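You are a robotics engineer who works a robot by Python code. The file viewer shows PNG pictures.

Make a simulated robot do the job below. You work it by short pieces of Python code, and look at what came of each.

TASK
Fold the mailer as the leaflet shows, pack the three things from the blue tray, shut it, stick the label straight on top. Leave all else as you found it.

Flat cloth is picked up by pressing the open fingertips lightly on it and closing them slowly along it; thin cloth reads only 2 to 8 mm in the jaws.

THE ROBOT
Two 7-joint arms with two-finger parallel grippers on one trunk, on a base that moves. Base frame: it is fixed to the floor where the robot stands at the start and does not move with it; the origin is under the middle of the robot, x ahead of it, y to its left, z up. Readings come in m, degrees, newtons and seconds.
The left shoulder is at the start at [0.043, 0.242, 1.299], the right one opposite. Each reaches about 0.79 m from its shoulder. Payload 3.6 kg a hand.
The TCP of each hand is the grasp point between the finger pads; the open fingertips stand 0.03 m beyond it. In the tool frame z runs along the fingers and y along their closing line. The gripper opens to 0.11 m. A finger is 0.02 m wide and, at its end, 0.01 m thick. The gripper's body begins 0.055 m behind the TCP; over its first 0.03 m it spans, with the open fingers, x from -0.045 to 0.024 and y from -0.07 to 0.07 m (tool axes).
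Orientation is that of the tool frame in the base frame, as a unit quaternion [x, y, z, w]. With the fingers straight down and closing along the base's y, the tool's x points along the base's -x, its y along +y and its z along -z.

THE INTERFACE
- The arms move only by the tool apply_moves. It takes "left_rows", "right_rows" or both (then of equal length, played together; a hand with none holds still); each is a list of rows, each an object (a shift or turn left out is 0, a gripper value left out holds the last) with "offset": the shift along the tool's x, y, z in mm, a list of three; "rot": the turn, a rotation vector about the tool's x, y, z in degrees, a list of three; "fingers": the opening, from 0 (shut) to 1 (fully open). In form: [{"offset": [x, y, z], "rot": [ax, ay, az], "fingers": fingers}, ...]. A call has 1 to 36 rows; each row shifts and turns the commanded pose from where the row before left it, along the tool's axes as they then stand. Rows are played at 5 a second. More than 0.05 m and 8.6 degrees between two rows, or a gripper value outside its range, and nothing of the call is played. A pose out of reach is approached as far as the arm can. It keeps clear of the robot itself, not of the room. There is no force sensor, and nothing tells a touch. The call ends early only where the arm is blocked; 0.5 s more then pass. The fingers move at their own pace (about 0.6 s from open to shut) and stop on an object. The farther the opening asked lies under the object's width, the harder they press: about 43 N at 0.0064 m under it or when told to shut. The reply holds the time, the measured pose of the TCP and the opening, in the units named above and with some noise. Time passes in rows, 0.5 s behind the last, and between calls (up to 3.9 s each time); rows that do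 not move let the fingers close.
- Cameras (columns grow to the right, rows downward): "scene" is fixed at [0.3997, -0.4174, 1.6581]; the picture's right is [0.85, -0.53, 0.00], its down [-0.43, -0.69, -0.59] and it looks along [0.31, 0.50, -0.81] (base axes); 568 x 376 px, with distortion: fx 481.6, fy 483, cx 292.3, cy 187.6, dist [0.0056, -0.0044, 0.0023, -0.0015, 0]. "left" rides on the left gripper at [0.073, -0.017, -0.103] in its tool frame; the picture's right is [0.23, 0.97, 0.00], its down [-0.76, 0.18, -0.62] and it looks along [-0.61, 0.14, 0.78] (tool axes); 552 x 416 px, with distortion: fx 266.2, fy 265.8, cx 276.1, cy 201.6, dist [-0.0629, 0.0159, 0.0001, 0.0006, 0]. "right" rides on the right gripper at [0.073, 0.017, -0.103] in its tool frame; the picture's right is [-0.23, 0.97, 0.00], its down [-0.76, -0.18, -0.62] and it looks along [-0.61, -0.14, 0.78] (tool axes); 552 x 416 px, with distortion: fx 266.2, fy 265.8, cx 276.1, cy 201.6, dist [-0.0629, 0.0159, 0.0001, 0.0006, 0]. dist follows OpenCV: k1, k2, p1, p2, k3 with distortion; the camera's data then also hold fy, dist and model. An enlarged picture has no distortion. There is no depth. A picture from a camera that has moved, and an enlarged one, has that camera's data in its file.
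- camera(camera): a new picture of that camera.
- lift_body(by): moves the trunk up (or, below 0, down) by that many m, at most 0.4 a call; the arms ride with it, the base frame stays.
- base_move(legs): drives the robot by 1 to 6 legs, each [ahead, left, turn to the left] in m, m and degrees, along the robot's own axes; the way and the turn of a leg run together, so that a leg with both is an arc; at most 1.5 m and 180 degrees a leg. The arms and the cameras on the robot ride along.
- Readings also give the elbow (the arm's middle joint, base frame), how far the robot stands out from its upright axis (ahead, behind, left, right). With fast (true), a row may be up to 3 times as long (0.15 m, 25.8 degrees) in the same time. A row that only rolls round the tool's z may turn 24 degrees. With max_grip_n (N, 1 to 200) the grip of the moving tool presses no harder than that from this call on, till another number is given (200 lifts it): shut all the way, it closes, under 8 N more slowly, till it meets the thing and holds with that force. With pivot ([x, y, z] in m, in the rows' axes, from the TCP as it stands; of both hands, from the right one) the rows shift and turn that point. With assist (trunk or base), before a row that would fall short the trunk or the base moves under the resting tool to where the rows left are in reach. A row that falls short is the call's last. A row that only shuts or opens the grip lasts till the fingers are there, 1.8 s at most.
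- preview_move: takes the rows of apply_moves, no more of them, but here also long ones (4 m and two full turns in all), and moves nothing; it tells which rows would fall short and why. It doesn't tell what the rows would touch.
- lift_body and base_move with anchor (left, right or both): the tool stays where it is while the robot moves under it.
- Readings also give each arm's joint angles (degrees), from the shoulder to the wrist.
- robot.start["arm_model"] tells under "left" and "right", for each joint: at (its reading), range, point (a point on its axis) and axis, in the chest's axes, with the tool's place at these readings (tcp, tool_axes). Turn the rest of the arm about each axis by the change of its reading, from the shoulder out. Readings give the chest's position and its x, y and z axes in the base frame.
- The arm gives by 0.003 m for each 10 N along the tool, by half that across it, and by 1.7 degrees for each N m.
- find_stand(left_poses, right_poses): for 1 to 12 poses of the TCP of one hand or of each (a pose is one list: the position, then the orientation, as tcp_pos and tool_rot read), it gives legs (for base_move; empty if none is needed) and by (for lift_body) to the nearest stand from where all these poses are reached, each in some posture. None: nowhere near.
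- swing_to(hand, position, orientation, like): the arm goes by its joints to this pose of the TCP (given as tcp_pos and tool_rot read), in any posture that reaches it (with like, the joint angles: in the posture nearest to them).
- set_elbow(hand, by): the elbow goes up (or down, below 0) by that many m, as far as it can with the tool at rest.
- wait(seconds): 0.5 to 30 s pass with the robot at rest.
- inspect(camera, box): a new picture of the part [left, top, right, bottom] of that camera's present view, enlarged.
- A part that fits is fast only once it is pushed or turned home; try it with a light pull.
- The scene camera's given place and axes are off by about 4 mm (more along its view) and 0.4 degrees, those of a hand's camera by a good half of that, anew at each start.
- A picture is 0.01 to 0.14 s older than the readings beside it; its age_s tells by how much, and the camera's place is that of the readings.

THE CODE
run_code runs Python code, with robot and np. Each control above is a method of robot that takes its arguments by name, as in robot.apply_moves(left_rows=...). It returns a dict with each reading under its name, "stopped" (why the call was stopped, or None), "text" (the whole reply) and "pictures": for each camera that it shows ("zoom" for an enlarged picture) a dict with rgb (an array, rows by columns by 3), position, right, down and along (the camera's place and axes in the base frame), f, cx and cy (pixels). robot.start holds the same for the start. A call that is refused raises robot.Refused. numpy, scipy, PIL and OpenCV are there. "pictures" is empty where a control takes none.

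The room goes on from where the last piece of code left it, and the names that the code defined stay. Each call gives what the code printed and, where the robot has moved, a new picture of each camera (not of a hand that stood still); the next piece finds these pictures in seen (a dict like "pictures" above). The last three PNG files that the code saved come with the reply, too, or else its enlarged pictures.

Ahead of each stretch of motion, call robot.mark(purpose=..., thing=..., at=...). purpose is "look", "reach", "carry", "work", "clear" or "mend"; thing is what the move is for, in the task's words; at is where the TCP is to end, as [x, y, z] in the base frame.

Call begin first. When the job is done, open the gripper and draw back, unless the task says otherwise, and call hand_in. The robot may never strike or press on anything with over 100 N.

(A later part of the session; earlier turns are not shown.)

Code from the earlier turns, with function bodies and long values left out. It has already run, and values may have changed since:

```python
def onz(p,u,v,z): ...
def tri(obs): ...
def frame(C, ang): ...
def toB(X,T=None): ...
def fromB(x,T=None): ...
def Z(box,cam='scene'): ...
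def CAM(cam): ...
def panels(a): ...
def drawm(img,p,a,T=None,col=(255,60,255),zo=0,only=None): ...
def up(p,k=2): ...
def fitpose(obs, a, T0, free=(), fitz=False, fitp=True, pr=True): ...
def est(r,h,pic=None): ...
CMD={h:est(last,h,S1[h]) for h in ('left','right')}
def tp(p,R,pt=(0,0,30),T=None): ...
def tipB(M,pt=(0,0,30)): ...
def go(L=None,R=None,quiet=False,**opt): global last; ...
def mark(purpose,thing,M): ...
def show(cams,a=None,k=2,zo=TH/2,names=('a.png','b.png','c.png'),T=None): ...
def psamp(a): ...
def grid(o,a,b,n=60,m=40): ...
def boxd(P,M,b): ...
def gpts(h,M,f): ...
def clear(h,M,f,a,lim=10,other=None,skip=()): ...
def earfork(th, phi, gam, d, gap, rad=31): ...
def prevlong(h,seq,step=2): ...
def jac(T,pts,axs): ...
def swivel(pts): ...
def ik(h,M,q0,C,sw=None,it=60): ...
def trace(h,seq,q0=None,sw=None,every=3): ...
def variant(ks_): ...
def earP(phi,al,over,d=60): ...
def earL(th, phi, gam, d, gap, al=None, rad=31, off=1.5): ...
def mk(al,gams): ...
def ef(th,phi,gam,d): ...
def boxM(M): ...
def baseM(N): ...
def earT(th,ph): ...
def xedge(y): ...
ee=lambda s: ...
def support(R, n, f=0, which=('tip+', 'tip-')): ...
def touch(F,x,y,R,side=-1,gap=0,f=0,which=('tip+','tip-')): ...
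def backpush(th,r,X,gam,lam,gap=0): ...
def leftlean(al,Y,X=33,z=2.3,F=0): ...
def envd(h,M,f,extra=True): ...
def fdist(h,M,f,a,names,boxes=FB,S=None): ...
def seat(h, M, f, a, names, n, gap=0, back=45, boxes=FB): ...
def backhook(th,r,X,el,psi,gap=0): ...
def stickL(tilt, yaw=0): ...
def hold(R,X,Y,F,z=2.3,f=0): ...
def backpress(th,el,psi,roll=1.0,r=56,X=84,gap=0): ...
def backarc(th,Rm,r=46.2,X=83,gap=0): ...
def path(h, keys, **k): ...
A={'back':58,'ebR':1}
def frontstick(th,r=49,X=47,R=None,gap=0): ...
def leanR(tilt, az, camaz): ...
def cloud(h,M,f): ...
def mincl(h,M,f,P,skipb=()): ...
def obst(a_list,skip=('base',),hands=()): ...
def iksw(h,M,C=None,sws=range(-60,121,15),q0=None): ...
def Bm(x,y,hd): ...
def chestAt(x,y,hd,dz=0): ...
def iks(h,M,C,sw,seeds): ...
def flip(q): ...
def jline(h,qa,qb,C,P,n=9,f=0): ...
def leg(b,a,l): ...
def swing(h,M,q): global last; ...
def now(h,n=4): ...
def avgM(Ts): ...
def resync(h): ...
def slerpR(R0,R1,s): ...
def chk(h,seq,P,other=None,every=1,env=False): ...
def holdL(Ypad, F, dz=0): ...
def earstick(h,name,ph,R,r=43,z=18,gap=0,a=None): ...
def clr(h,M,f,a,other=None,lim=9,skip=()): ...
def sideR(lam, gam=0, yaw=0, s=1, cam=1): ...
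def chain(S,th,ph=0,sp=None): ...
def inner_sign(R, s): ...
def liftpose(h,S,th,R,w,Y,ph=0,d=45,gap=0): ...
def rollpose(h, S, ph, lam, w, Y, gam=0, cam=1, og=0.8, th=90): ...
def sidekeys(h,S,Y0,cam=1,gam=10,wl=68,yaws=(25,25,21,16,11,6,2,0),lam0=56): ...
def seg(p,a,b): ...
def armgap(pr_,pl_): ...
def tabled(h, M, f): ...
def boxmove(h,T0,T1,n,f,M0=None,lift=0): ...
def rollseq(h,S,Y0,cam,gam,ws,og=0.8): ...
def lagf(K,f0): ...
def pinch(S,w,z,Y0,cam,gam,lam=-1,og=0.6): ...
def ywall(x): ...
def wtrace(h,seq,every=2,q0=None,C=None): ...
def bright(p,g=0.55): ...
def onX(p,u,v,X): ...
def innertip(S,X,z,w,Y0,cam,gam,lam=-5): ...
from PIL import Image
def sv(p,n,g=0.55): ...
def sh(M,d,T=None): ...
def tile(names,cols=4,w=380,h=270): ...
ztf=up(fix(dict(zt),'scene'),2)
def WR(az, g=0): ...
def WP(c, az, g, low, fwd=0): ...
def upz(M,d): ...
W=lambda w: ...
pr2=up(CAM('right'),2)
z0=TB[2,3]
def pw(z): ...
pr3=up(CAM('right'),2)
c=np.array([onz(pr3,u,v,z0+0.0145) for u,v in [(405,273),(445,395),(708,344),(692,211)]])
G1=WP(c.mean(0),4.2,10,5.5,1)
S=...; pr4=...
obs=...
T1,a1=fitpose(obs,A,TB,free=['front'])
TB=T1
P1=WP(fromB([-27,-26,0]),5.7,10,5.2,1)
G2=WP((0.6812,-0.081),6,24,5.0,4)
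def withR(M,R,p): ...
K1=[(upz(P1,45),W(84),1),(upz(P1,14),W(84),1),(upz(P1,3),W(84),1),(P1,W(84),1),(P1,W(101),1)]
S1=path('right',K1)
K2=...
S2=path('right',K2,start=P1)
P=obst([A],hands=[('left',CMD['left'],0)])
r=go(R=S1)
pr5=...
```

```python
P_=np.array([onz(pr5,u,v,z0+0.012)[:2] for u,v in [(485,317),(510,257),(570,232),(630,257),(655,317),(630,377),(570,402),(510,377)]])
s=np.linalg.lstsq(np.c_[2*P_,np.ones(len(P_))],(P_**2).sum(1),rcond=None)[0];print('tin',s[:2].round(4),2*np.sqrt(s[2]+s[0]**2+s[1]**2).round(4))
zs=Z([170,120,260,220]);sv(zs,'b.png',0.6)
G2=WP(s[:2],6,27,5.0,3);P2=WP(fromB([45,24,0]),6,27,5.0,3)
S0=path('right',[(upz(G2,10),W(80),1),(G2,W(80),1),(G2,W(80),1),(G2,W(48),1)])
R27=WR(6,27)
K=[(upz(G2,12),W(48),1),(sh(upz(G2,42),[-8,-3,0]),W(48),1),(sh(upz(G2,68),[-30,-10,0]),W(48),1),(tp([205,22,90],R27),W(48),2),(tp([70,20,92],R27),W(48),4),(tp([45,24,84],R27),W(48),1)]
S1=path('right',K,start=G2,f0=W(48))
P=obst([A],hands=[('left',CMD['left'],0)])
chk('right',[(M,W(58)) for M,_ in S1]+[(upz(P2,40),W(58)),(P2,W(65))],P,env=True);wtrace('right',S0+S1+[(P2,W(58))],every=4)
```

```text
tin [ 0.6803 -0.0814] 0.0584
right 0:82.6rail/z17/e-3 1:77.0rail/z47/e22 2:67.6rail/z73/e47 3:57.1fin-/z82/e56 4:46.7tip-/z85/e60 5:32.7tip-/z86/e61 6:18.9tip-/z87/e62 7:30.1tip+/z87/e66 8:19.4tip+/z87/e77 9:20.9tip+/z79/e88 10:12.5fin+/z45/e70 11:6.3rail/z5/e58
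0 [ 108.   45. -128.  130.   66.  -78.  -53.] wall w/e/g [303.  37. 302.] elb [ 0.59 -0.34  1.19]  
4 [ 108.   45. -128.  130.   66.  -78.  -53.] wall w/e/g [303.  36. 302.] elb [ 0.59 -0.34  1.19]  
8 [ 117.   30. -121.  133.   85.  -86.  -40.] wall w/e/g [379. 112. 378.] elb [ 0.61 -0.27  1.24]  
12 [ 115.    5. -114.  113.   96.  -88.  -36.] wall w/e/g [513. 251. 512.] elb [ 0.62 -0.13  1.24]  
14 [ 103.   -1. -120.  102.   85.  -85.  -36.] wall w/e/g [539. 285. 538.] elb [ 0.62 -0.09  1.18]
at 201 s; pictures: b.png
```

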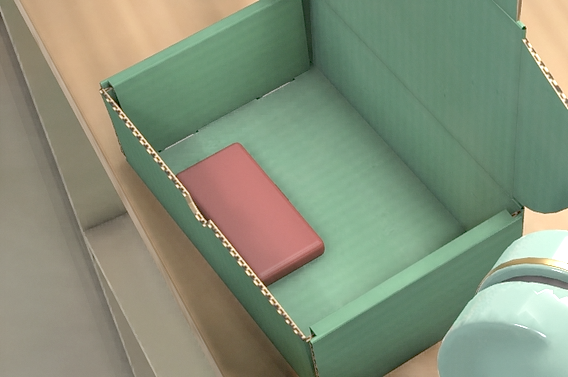

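```python
print('red corners',[toB(onz(zs,u,v,z0+0.0135)).round(1) for u,v in [(239,141),(326,244)]])
G2=WP(s[:2],6,26,5.0,3);P2=WP(fromB([45,24,0]),6,26,5.0,3);R26=WR(6,26)
S0=path('right',[(upz(G2,10),W(80),1),(G2,W(80),1),(G2,W(80),1),(G2,W(48),1)])
mark('reach','pink tin',G2);r=go(R=S0)
if 0.053<r['right_width']<0.063:
    K=[(upz(G2,12),W(48),1),(sh(upz(G2,42),[-8,-3,0]),W(48),1),(sh(upz(G2,68),[-30,-10,0]),W(48),1),(tp([205,22,90],R26),W(48),2),(tp([66,20,92],R26),W(48),4),(tp([46,22,82],R26),W(48),1),(sh(upz(P2,45),[-2,-2,0]),W(48),1),(sh(upz(P2,22),[-2,-1,0]),W(48),1)]
    S1=path('right',K);mark('carry','pink tin',P2);go(R=S1);resync('right');print(tipB(CMD['right']))
    pr6=up(CAM('right'),2);Image.fromarray(drawm(bright(pr6,0.7).copy(),pr6,A,zo=1.15)).save('a.png')
```

```text
red corners [array([-69.1,  -5.8,  13.5]), array([24.4, -6.8, 13.5])]
left tip [-156.1   21.9  107.4] aim [-154.8   22.   107.2] drot [0.  0.1 0. ] w 0.0002 elbow [0.3134, 0.5041, 0.9671] q [34.5, 40.3, -7.7, 106.5, 127.3, -121.7, 81.6]
right tip [283.3  45.1  11.5] aim [283.6  46.    9.4] drot [ 0.5 -0.3  0.1] w 0.0572 elbow [0.5921, -0.3456, 1.1756] q [104.5, 45.7, -125.3, 128.7, 65.8, -79.5, -53.9]
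t 203.9 stopped None chest [0.2518, 0.045, 1.1742] out [0.511, 0.307, 0.514, 0.523]
left tip [-156.2   21.9  107.4] aim [-154.8   22.   107.2] drot [0.  0.1 0. ] w 0.0002 elbow [0.3134, 0.5041, 0.9671] q [34.5, 40.3, -7.7, 106.5, 127.3, -121.7, 81.6]
right tip [44.4 28.4 28.3] aim [43.  26.  31.4] drot [ 0.5 -0.3  0.1] w 0.057 elbow [0.618, -0.101, 1.1851] q [104.4, -0.1, -116.5, 103.2, 88.6, -87.5, -37.1]
t 206.9 stopped None chest [0.2518, 0.045, 1.1742] out [0.511, 0.307, 0.514, 0.305]
[44.2619 28.3442 28.0694]
at 207 s; pictures: scene, right, a.png
```

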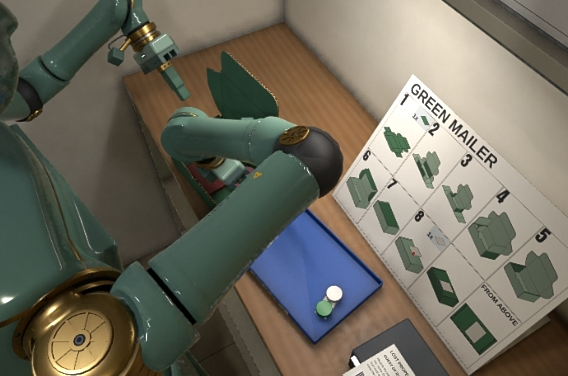

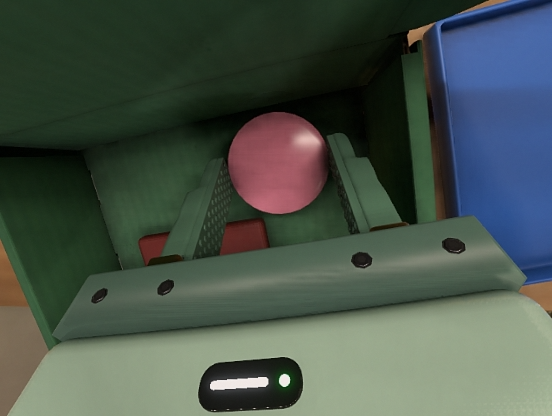

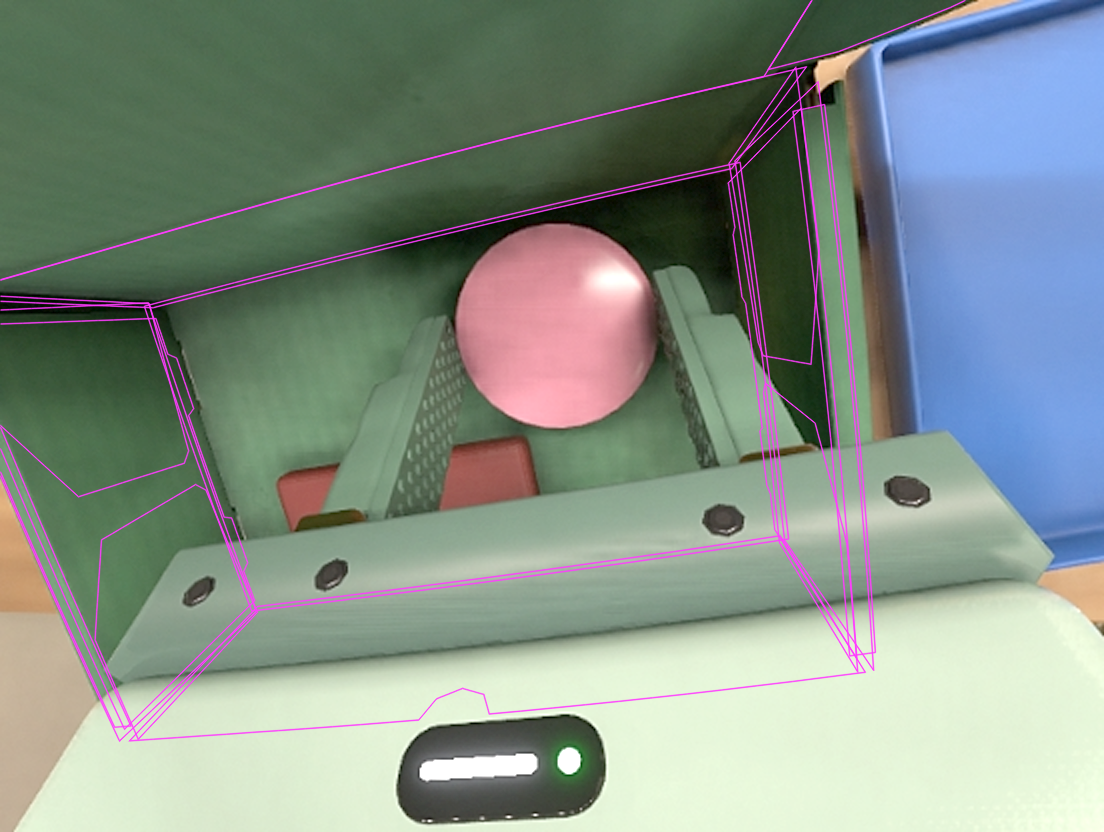

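```python
P2=WP(fromB([45,24,0]),6,26,5.9,3)
S1=path('right',[(upz(P2,5),W(48),1),(P2,W(48),1),(P2,W(65),1)])
G3=WP((0.6404,-0.156),-67,26,5.5,2)
K2=[(upz(P2,14),W(65),1),(sh(upz(P2,48),[0,-3,0]),W(65),1),(sh(upz(P2,76),[6,-8,0]),W(65),1),(tp([75,12,94],WR(0,26)),W(65),1),(tp([190,5,92],WR(-24,26)),W(80),3),(tp([320,8,72],WR(-58,26)),W(80),4),(upz(G3,36),W(80),2)]
S2=path('right',K2,start=P2);print(tipB(G3),len(S2))
chk('right',S1+S2+[(G3,W(80))],P,env=True);wtrace('right',S1+S2+[(G3,W(80))],every=3)
```

```text
[355.4933  -3.8184   9.8837] 15
right 0:12.6cam/z11/e68 1:8.1rail/z6/e67 2:7.2car+/z6/e58 3:9.0fin+/z20/e62 4:13.5fin+/z54/e70 5:16.0tip+/z82/e83 6:21.5tip+/z90/e76 7:38.6tip+/z89/e68 8:23.5tip-/z89/e64 9:20.9tip-/z88/e63 10:34.4tip-/z88/e62 11:39.8fin-/z86/e60 12:53.7rail/z83/e57 13:65.5rail/z79/e53 14:74.9rail/z74/e48 15:86.0body/z68/e42 16:99.0body/z57/e31 17:114.1wrist/z42/e16 18:106.2wrist/z6/e-3
0 [ 103.   -0. -117.  103.   87.  -87.  -37.] wall w/e/g [539. 279. 538.] elb [ 0.62 -0.1   1.18]  
3 [ 104.    0. -117.  103.   88.  -87.  -37.] wall w/e/g [539. 278. 538.] elb [ 0.62 -0.1   1.18]  
6 [ 115.    4. -113.  113.  100.  -92.  -29.] wall w/e/g [518. 255. 513.] elb [ 0.62 -0.12  1.25]  
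9 [ 120.   12. -119.  123.  104.  -93.  -12.] wall w/e/g [461. 209. 434.] elb [ 0.62 -0.17  1.27]  
12 [ 123.   21. -127.  127.  107.  -93.   -0.] wall w/e/g [407. 156. 347.] elb [ 0.61 -0.22  1.28]  
15 [ 124.   30. -134.  126.  109.  -92.    8.] wall w/e/g [356. 108. 276.] elb [ 0.6  -0.27  1.27]  
18 [ 116.   33. -139.  123.  100.  -89.   16.] wall w/e/g [326.  94. 242.] elb [ 0.61 -0.29  1.23]
at 207 s; pictures: none, as the robot has not moved
```

```python
mark('carry','pink tin',P2);r=go(R=S1)
if not r['stopped'] and r['right_width']>0.062:
    mark('reach','lens case',G3);go(R=S2);resync('right')
    pr7=up(CAM('right'),2);sv(pr7,'a.png',0.8)
    zs=Z([170,120,260,220]);sv(zs,'b.png',0.6)
```

```text
left tip [-156.2   21.9  107.4] aim [-154.8   22.   107.2] drot [0.  0.1 0. ] w 0.0002 elbow [0.3134, 0.5041, 0.9671] q [34.5, 40.3, -7.7, 106.5, 127.3, -121.7, 81.6]
right tip [44.6 27.  11.5] aim [45.  27.  10.3] drot [-0.1 -0.1 -0.4] w 0.0648 elbow [0.6192, -0.0976, 1.1732] q [102.2, -0.4, -117.5, 102.0, 86.6, -86.6, -36.7]
t 208.1 stopped None chest [0.2518, 0.0451, 1.1742] out [0.511, 0.307, 0.514, 0.305]
left tip [-155.9   22.1  107.3] aim [-154.8   22.   107.2] drot [ 0.  0. -0.] w 0.0002 elbow [0.3115, 0.5067, 0.9654] q [34.5, 40.2, -7.7, 106.5, 127.3, -121.7, 81.6]
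right tip [355.3  -5.7  48.4] aim [355.5  -3.8  45.9] drot [-0.4  0.1 -0.2] w 0.0797 elbow [0.5975, -0.3177, 1.228] q [115.8, 39.5, -129.6, 126.7, 107.6, -101.7, 16.9]
t 211.6 stopped None chest [0.252, 0.0452, 1.1743] out [0.511, 0.307, 0.514, 0.498]
at 212 s; pictures: scene, right, a.png, b.png
```

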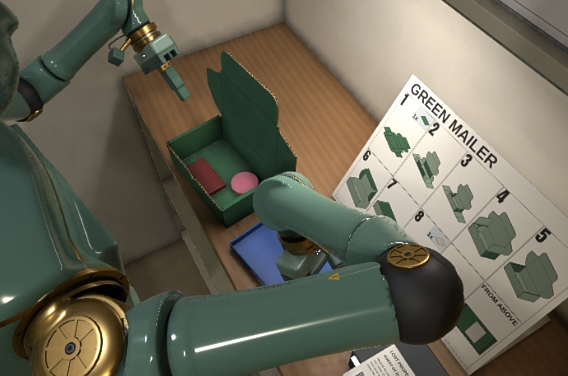

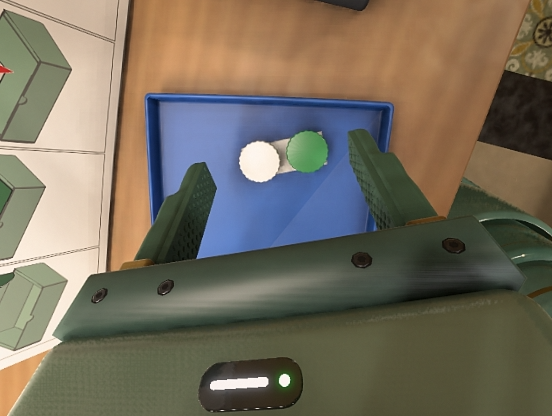

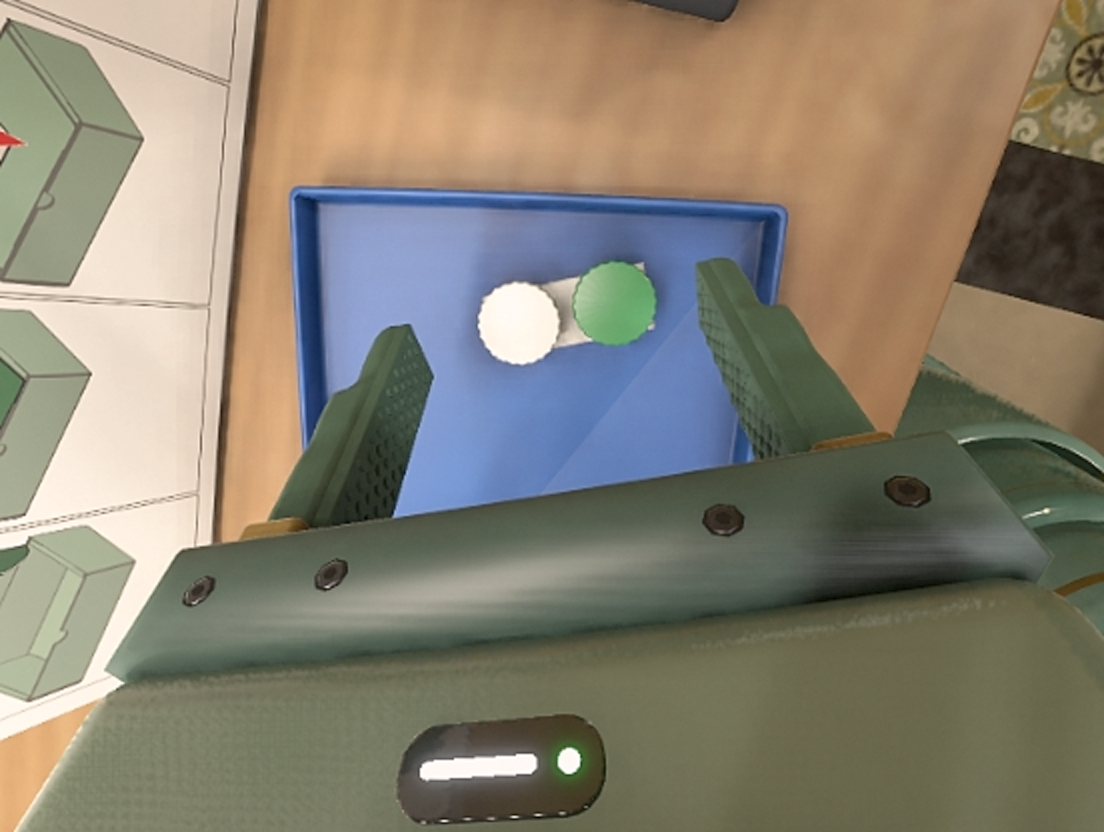

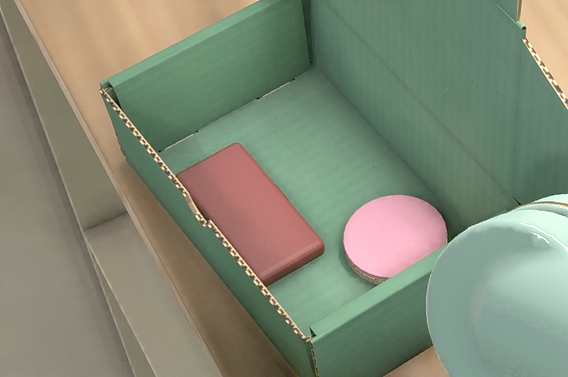

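```python
cw=onz(pr7,518,323,z0+0.0185);cg=onz(pr7,614,303,z0+0.0185);print(cw.round(4),cg.round(4),np.degrees(np.arctan2(*(cw-cg)[[1,0]])).round(1))
print('tin in box',toB(onz(zs,394,235,z0+0.016)).round(1))
LF1=Z([0,0,140,150],'right');LF2=Z([0,140,140,370],'right')
Image.fromarray(np.hstack([np.rot90(bright(LF1,0.8),-1),np.rot90(bright(LF2,0.8),-1)])).save('a.png')
zl=Z([420,270,520,370]);sv(zl,'b.png',0.8)
G3=WP((cw+cg)/2,np.degrees(np.arctan2(*(cw-cg)[[1,0]]))-90,26,5.5,2);P3_=WP(fromB([-38,25,0]),6,26,5.5,2)
S0=path('right',[(upz(G3,10),W(80),1),(G3,W(80),1),(G3,W(80),1),(G3,W(52),1)])
K=[(upz(G3,12),W(52),1),(sh(upz(G3,42),[-8,0,0]),W(52),1),(tp([320,2,76],WR(-60,26)),W(52),1),(tp([190,6,92],WR(-26,26)),W(52),4),(tp([60,14,92],WR(2,26)),W(52),4),(tp([-20,20,90],WR(6,26)),W(52),2),(tp([-37,22,78],WR(6,26)),W(52),1),(sh(upz(P3_,42),[0,-2,0]),W(52),1),(sh(upz(P3_,22),[0,-1,0]),W(52),1)]
S1=path('right',K,start=G3,f0=W(52))
chk('right',[(M,W(63)) for M,_ in S1]+[(P3_,W(70))],P,env=True);wtrace('right',S0+S1+[(P3_,W(58))],every=4)
```

```text
[ 0.654  -0.1519  0.8488] [ 0.6233 -0.1649  0.8488] 23.0
tin in box [44.1 25.8 16. ]
right 0:111.5wrist/z18/e-5 1:110.1body/z48/e22 2:100.4body/z63/e37 3:88.9body/z72/e46 4:78.4rail/z77/e51 5:68.3rail/z81/e56 6:55.9rail/z85/e59 7:46.4rail/z87/e61 8:39.4tip-/z88/e62 9:21.9tip-/z88/e62 10:21.6tip-/z88/e66 11:23.5tip+/z88/e69 12:19.5tip+/z88/e82 13:28.5cam/z87/e102 14:26.4cam/z87/e124 15:24.3cam/z86/e143 16:21.5cam/z74/e154 17:16.9cam/z48/e149 18:14.7cam/z28/e145 19:8.5rail/z6/e138
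0 [ 111.   39. -130.  125.  102. -100.   17.] wall w/e/g [324.  66. 240.] elb [ 0.6  -0.31  1.21]  
4 [ 111.   39. -130.  125.  102. -100.   17.] wall w/e/g [324.  66. 240.] elb [ 0.6  -0.31  1.21]  
8 [ 118.   32. -124.  127.  111. -104.   11.] wall w/e/g [371. 102. 294.] elb [ 0.61 -0.28  1.25]  
12 [ 114.   19. -115.  124.  107. -104.   -4.] wall w/e/g [445. 177. 404.] elb [ 0.62 -0.2   1.24]  
16 [ 106.    5. -106.  111.   99. -103.  -30.] wall w/e/g [530. 253. 526.] elb [ 0.62 -0.13  1.2 ]  
20 [ 101.  -10. -103.   89.   98. -101.  -40.] wall w/e/g [620. 332. 619.] elb [ 0.6  -0.05  1.17]  
23 [  92.  -11. -108.   84.   88.  -96.  -43.] wall w/e/g [622. 337. 620.] elb [ 0.59 -0.04  1.13]
at 212 s; pictures: a.png, b.png
```

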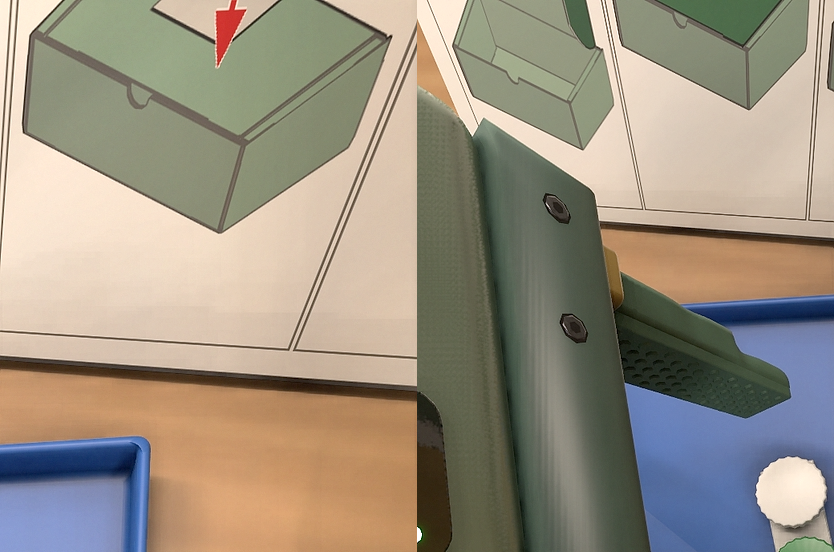

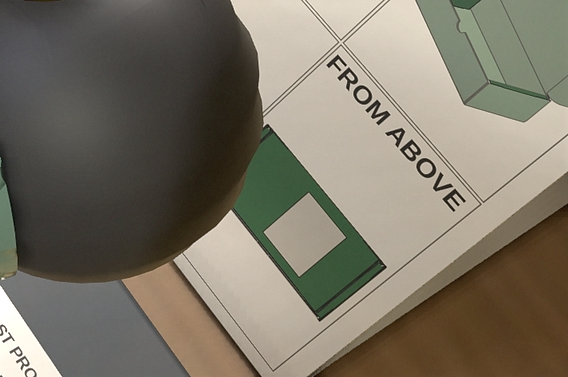

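```python
mark('reach','lens case',G3);r=go(R=S0)
if 0.057<r['right_width']<0.069:
    S1=path('right',K);mark('carry','lens case',P3_);go(R=S1);resync('right');print(tipB(CMD['right']))
    pr8=up(CAM('right'),2);Image.fromarray(drawm(bright(pr8,0.7).copy(),pr8,A,zo=1.15)).save('a.png')
```

```text
left tip [-156.2   21.9  107.5] aim [-154.8   22.   107.2] drot [0.  0.1 0.1] w 0.0002 elbow [0.3115, 0.5067, 0.9654] q [34.4, 40.2, -7.6, 106.4, 127.2, -121.7, 81.5]
right tip [357.7  -6.1  11.3] aim [357.7  -5.8   9.9] drot [ 0.2 -0.  -0.2] w 0.0612 elbow [0.6038, -0.3195, 1.1886] q [107.4, 40.0, -127.8, 124.1, 101.0, -102.5, 18.5]
t 213.8 stopped None chest [0.2515, 0.0449, 1.1749] out [0.511, 0.307, 0.514, 0.499]
left tip [-155.5   22.6  107.5] aim [-154.8   22.   107.2] drot [-0.  0.  0.] w 0.0002 elbow [0.3134, 0.5075, 0.9653] q [34.6, 40.4, -7.7, 106.6, 127.5, -121.7, 81.8]
right tip [-37.3  26.5  31.9] aim [-38.   26.   31.9] drot [ 0.2  0.1 -0.2] w 0.0612 elbow [0.5959, -0.0462, 1.1318] q [93.4, -10.5, -104.8, 85.8, 90.2, -99.9, -41.3]
t 218.2 stopped None chest [0.2537, 0.044, 1.1735] out [0.511, 0.307, 0.515, 0.304]
[-38.1093  26.5927  32.2137]
at 218 s; pictures: scene, right, a.png
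```

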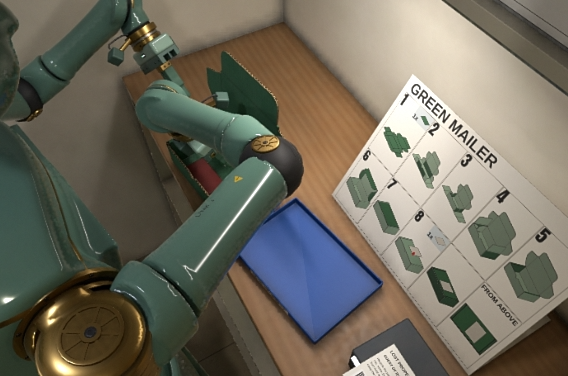

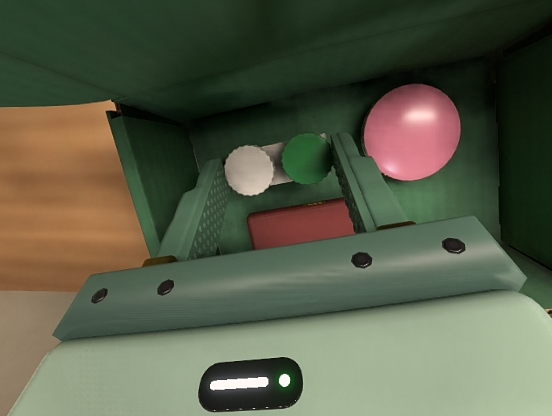

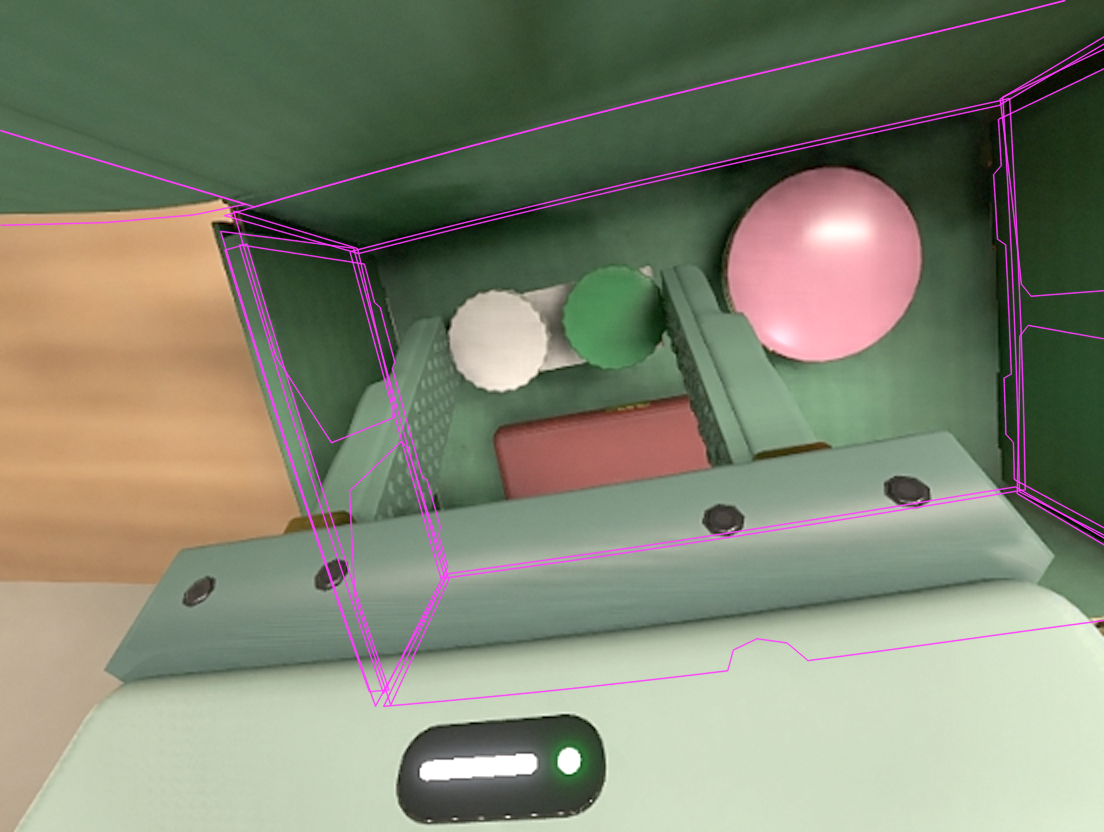

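```python
ps2=up(CAM('scene'),2);pl2=up(CAM('left'),2)
Image.fromarray(drawm(bright(pl2,0.6).copy(),pl2,A,zo=1.15)).save('a.png')
zs=Z([190,40,310,190]);Image.fromarray(drawm(bright(zs,0.7).copy(),zs,A,zo=1.15)).save('b.png')
print(A)
```

```text
{'back': 85.1700304477961, 'ebR': 90.0, 'ebL': 90.0, 'dR': 2.0, 'front': 86.71681265281192, 'efR': 90.0, 'efL': 90.0, 'lid': 1.209502614943096, 'oR': 90.0, 'sR': 90.0, 'iR': 90.0, 'dL': -1.3, 'oL': 90.0, 'sL': 90.0, 'iL': 90.0}
at 218 s; pictures: a.png, b.png
```

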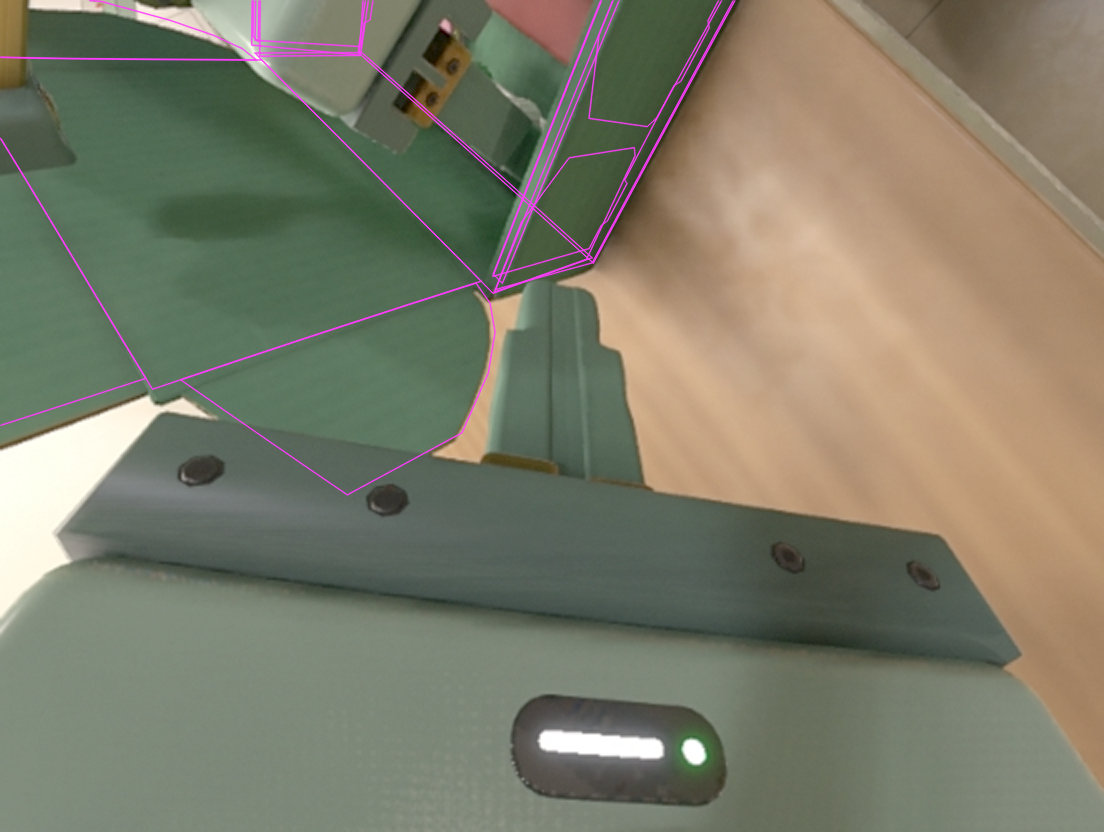

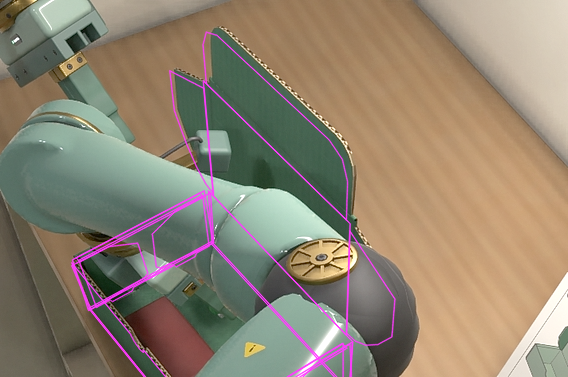

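```python
obs=[(zs,174,69,'dL',-57,97,0),(zs,218,27,'tuck',-70.5,59,0),(pl2,158,404,'lid',-97,124.5,0),(pl2,183,398,'lid',-97,117,0),(pl2,474,292,'lid',-97,3,0)]
_,a1=fitpose(obs,A,TB,free=['back','lid','dL'],fitp=False)
A.update(back=84.3,lid=-0.8,dL=0.0,dR=2.0)
Image.fromarray(drawm(bright(zs,0.7).copy(),zs,A,zo=1.15)).save('b.png')
def flapstick(h,name,th,R,rc,y=45,gap=0,a=None):
    a={**(A if a is None else a),name:th};s=1 if name[-1]=='R' else -1
    F=panels(a)[name][0];p=(F@np.array([s*rc,y,0,1.]))[:3];n=F[:3,2]
    return seat(h,tp(p,R),0,a,[name],n,gap=gap),a
RL=leanR(47,186,276)
ths=[0,15,30,45,60,75,90,105,120,137];rcs=[49,48,46,44,42,42,43,44,44,42]
FL=[flapstick('left','dL',t,RL,r) for t,r in zip(ths,rcs)]
RH=sh(P3_,[0,0,-3.2])
for t,(M,a) in zip(ths,FL): print(t,tipB(M).round(1),clr('left',M,0,a,other=('right',RH,W(70)),lim=8))
print('right vs flap',[mincl('right',RH,W(70),psamp({**A,'dL':t})['dL']) for t in (90,110,125,140,150)])
Mb,_=flapstick('left','dL',0,RL,49,gap=5);pb=tipB(Mb);print(pb)
KL=[(tp([-172,48,110],slerpR(CMD['left'][:3,:3],RL,0.5)),0,1),(tp([-174,80,110],RL),0,1),(tp([-163,pb[1]+1,110],RL),0,1),(Mb,0,1)]
SL=path('left',KL);chk('left',SL,obst([A]),env=True);wtrace('left',SL+[(M,0) for M,_ in FL],every=2)
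```

```text
d [0. 0. 0. 0.] C [0.6078 0.1961 0.8303] ang 6.0 {'back': np.float64(81.2), 'lid': np.float64(5.4), 'dL': np.float64(-0.2)} res [-0.1 -0.3  3.3  4.3 -0.3 -1.2  0.3 -2.2 -0.5  0.2]
0 [-146.    90.8  109.8] {'tip+|dL': 2.6, 'tip-|dL': 0.8, 'fin-|dL': 0.0}
15 [-146.6   75.2  111.6] {'tip+|dL': 1.5, 'tip-|dL': 0.0, 'fin-|dL': 1.8}
30 [-143.3   63.9  112.9] {'tip+|dL': 2.7, 'tip-|dL': 0.1, 'fin-|dL': 4.7}
45 [-137.2   53.8  114. ] {'tip+|dL': 4.1, 'tip-|dL': 0.1}
60 [-128.2   45.4  115. ] {'tip+|dL': 4.8, 'tip-|dL': 0.1}
75 [-116.9   37.7  115.9] {'tip+|dL': 4.8, 'tip-|dL': 0.0}
90 [-104.8   32.9  116.4] {'tip+|dL': 5.9, 'tip+|hand': 20.7, 'tip-|dL': 0.0, 'tip-|hand': 21.4}
105 [-94.3  31.1 116.6] {'tip+|dL': 6.9, 'tip+|hand': 15.5, 'tip-|dL': 0.0, 'tip-|hand': 19.4}
120 [-83.5  32.9 116.4] {'tip+|dL': 5.3, 'tip+|hand': 17.1, 'fin+|hand': 26.3, 'tip-|dL': 0.1, 'tip-|hand': 20.8, 'fin-|hand': 27.5}
137 [-73.5  39.6 115.6] {'tip+|dL': 3.9, 'tip+|hand': 23.0, 'fin+|hand': 27.6, 'tip-|dL': 0.1, 'tip-|hand': 26.3}
right vs flap [(23.0, 'body'), (25.3, 'rail'), (24.3, 'cam'), (13.3, 'cam'), (7.6, 'cam')]
[-146.       95.9219  109.2246]
left 0:22.2tip-/z103/e19 1:13.4tip-/z103/e7 2:11.4tip-/z103/e15 3:6.2fin-/z102/e31
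0 [  40.   39.   -9.   96.  132. -125.   75.] wall w/e/g [58. 67. 53.] elb [0.34 0.5  0.98]  
2 [  50.   32.  -13.   80.  131. -129.   69.] wall w/e/g [51. 88. 47.] elb [0.39 0.48 0.99]  
4 [  49.   32.  -13.   84.  130. -127.   71.] wall w/e/g [69. 92. 65.] elb [0.38 0.48 0.98]  
6 [  44.   35.  -12.   92.  132. -126.   74.] wall w/e/g [75. 83. 71.] elb [0.36 0.49 0.97]  
8 [  41.   35.  -11.   98.  131. -124.   77.] wall w/e/g [93. 82. 89.] elb [0.35 0.49 0.97]  
10 [  39.   34.  -12.  104.  129. -122.   80.] wall w/e/g [117.  88. 113.] elb [0.34 0.48 0.96]  
12 [  39.   32.  -14.  105.  127. -121.   82.] wall w/e/g [139.  97. 134.] elb [0.35 0.47 0.95]  
13 [  40.   31.  -15.  104.  125. -120.   82.] wall w/e/g [148. 104. 144.] elb [0.36 0.47 0.95]
at 218 s; pictures: b.png
```

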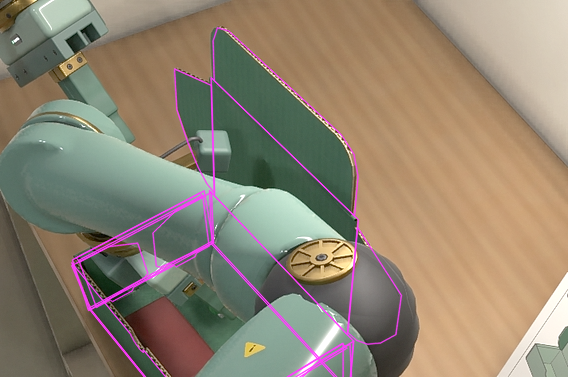

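```python
P3_=WP(fromB([-38,25,0]),6,26,6.2,2)
S1=path('right',[(upz(P3_,5),W(52),1),(P3_,W(52),1),(P3_,W(70),1)])
mark('carry','lens case',P3_);r=go(R=S1)
if not r['stopped'] and r['right_width']>0.067:
    resync('left')
    zt_=tipB(est(r,'right'))[2];print(zt_)
    RH=sh(P3_,[0,0,6.7-3.8-zt_])
    R40=leanR(41,188,278)
    KL=[(tp([-167,48,110],R40),0,1),(tp([-170,80,110],R40),0,1),(tp([-161,pb[1]+1,110],leanR(45,186,276)),0,1),(Mb,0,1)]
    SL=path('left',KL);chk('left',SL,obst([A]),env=True)
    SR=path('right',[(RH,W(70),3)])
    mark('reach','mailer: left dust flap',Mb);go(L=SL,R=SR);resync('left')
    pics=show(['scene','left','right'],A)
```

```text
left tip [-155.6   22.6  107.4] aim [-154.8   22.   107.2] drot [-0.  0.  0.] w 0.0002 elbow [0.3134, 0.5075, 0.9653] q [34.6, 40.4, -7.7, 106.6, 127.5, -121.7, 81.8]
right tip [-37.5  26.7  11.7] aim [-38.   27.   10.6] drot [-0.2 -0.1  0. ] w 0.0703 elbow [0.594, -0.0478, 1.1214] q [90.9, -10.9, -106.1, 83.9, 87.6, -98.0, -42.7]
t 219.2 stopped None chest [0.2537, 0.0441, 1.1735] out [0.511, 0.307, 0.515, 0.304]
11.663368660988827
left 0:19.6tip-/z103/e33 1:9.3tip-/z103/e26 2:10.9tip-/z103/e22 3:6.2fin-/z102/e31
left tip [-145.3   96.3  108.1] aim [-146.    95.9  109.2] drot [-0.1 -0.2 -0.2] w 0.0002 elbow [0.386, 0.479, 0.9831] q [49.8, 31.3, -13.9, 81.7, 129.5, -126.8, 70.0]
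right tip [-38.3  27.8   6.4] aim [-38.   27.    1.8] drot [ 0.4 -0.   0.2] w 0.0703 elbow [0.5917, -0.0459, 1.115] q [90.3, -11.0, -106.5, 83.5, 86.3, -97.6, -42.8]
t 220.5 stopped None chest [0.2529, 0.0446, 1.1723] out [0.599, 0.307, 0.467, 0.305]
at 220 s; pictures: scene, right, left, a.png, b.png, c.png
```

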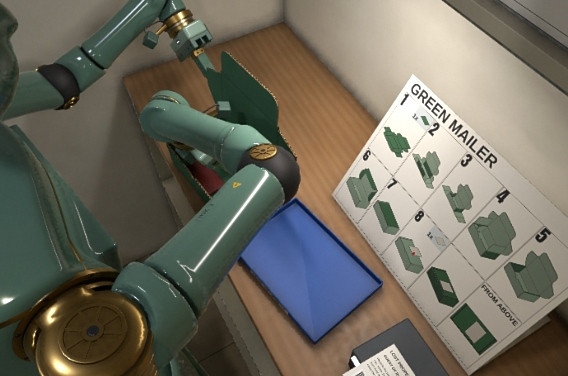

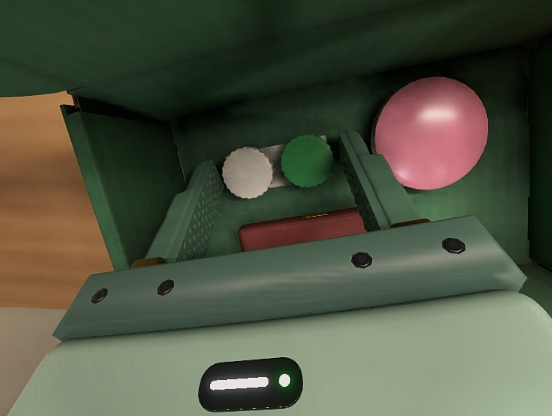

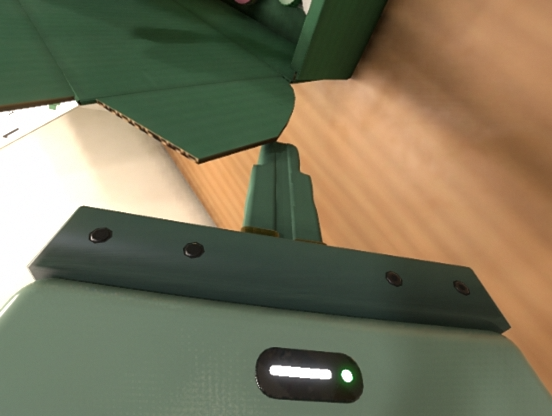

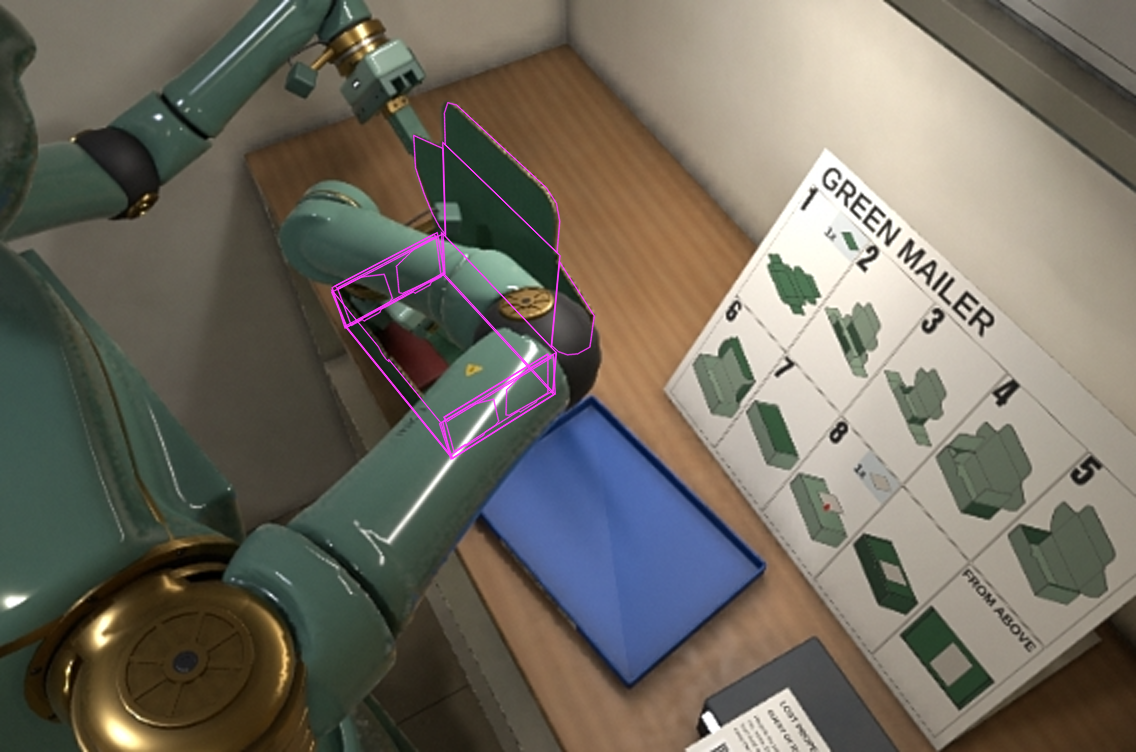

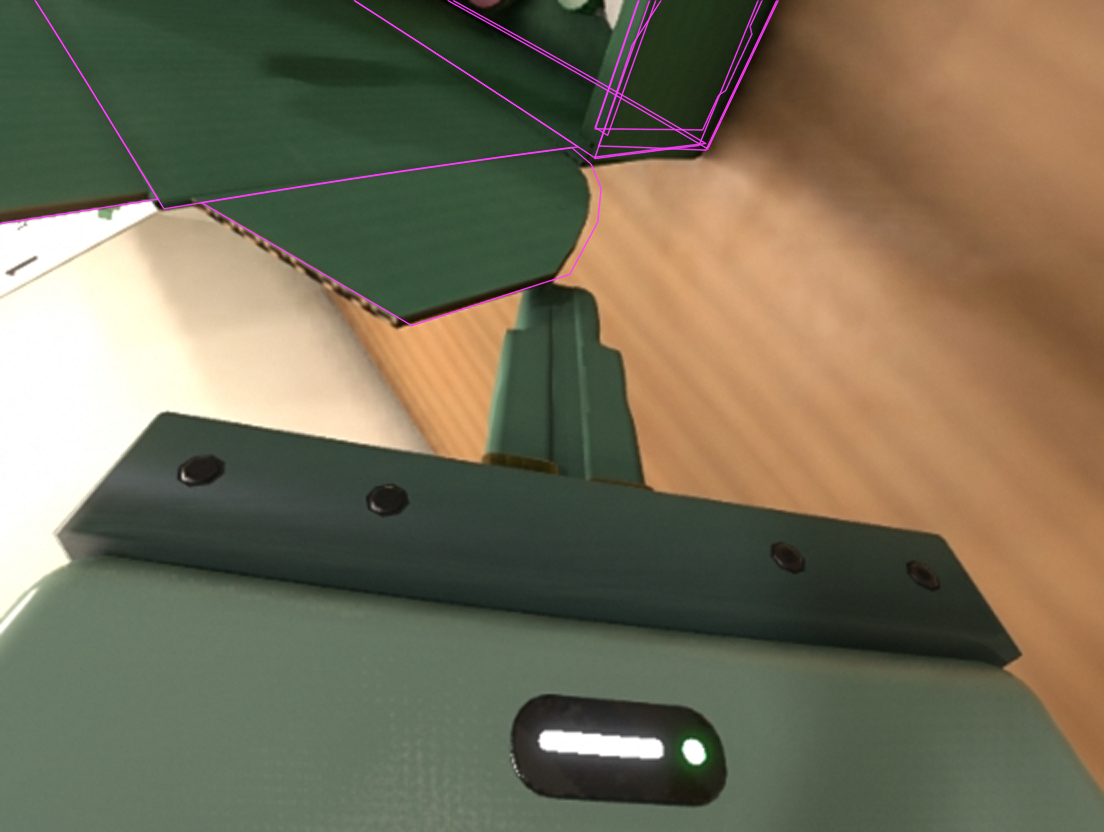

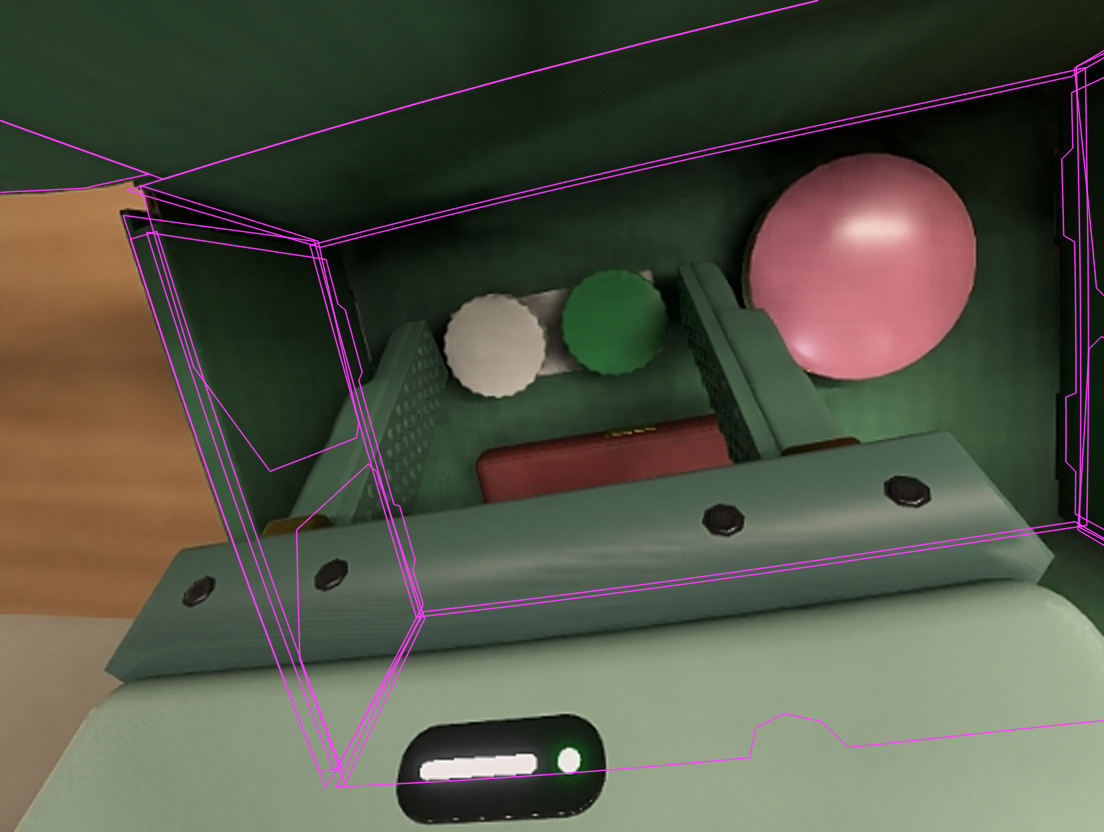

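```python
rcs=[45,45,44,43,42,42,43,44,44,42]
FL=[flapstick('left','dL',t,RL,r,y=52) for t,r in zip(ths,rcs)]
for t,(M,a) in zip(ths,FL): print(t,tipB(M).round(1),clr('left',M,0,a,other=('right',RH,W(70)),lim=3))
SL=path('left',[(M,0,1) for M,_ in FL[:5]])
mark('work','mailer: left dust flap',FL[-1][0]);go(L=SL)
pics=show(['scene','left'],{**A,'dL':60})
```

```text
0 [-142.    92.4  116.7] {'tip+|dL': 2.2, 'tip-|dL': 0.8, 'fin-|dL': 0.0}
15 [-143.7   77.   118.4] {'tip+|dL': 2.0, 'tip-|dL': 0.1, 'fin-|dL': 0.0}
30 [-142.    66.4  119.6] {'tip-|dL': 0.0}
45 [-136.    54.8  121. ] {'tip-|dL': 0.1}
60 [-129.2   46.7  121.9] {'tip-|dL': 0.0}
75 [-117.8   38.8  122.8] {'tip-|dL': 0.0}
90 [-105.8   33.7  123.4] {'tip+|hand': 27.1, 'tip-|dL': 0.0, 'tip-|hand': 27.9}
105 [-92.8  32.3 123.5] {'tip+|hand': 21.8, 'tip-|dL': 0.1, 'tip-|hand': 25.6}
120 [-83.   34.  123.3] {'tip+|hand': 23.5, 'tip-|dL': 0.1, 'tip-|hand': 26.9, 'fin-|hand': 29.4}
137 [-73.4  40.4 122.6] {'tip+|hand': 28.4, 'tip-|dL': 0.1, 'tip-|hand': 27.1}
left tip [-129.9   46.   122.1] aim [-129.2   46.7  121.9] drot [0.1 0.4 0.3] w 0.0002 elbow [0.3484, 0.4919, 0.9709] q [41.9, 35.9, -11.8, 98.7, 131.6, -123.7, 77.9]
right tip [-38.5  27.3   6.3] aim [-38.   27.    1.8] drot [0.3 0.1 0.2] w 0.0703 elbow [0.5917, -0.0459, 1.115] q [90.3, -11.0, -106.5, 83.6, 86.4, -97.6, -42.7]
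t 221.9 stopped None chest [0.253, 0.0449, 1.1724] out [0.542, 0.307, 0.492, 0.304]
at 222 s; pictures: scene, left, a.png, b.png
```

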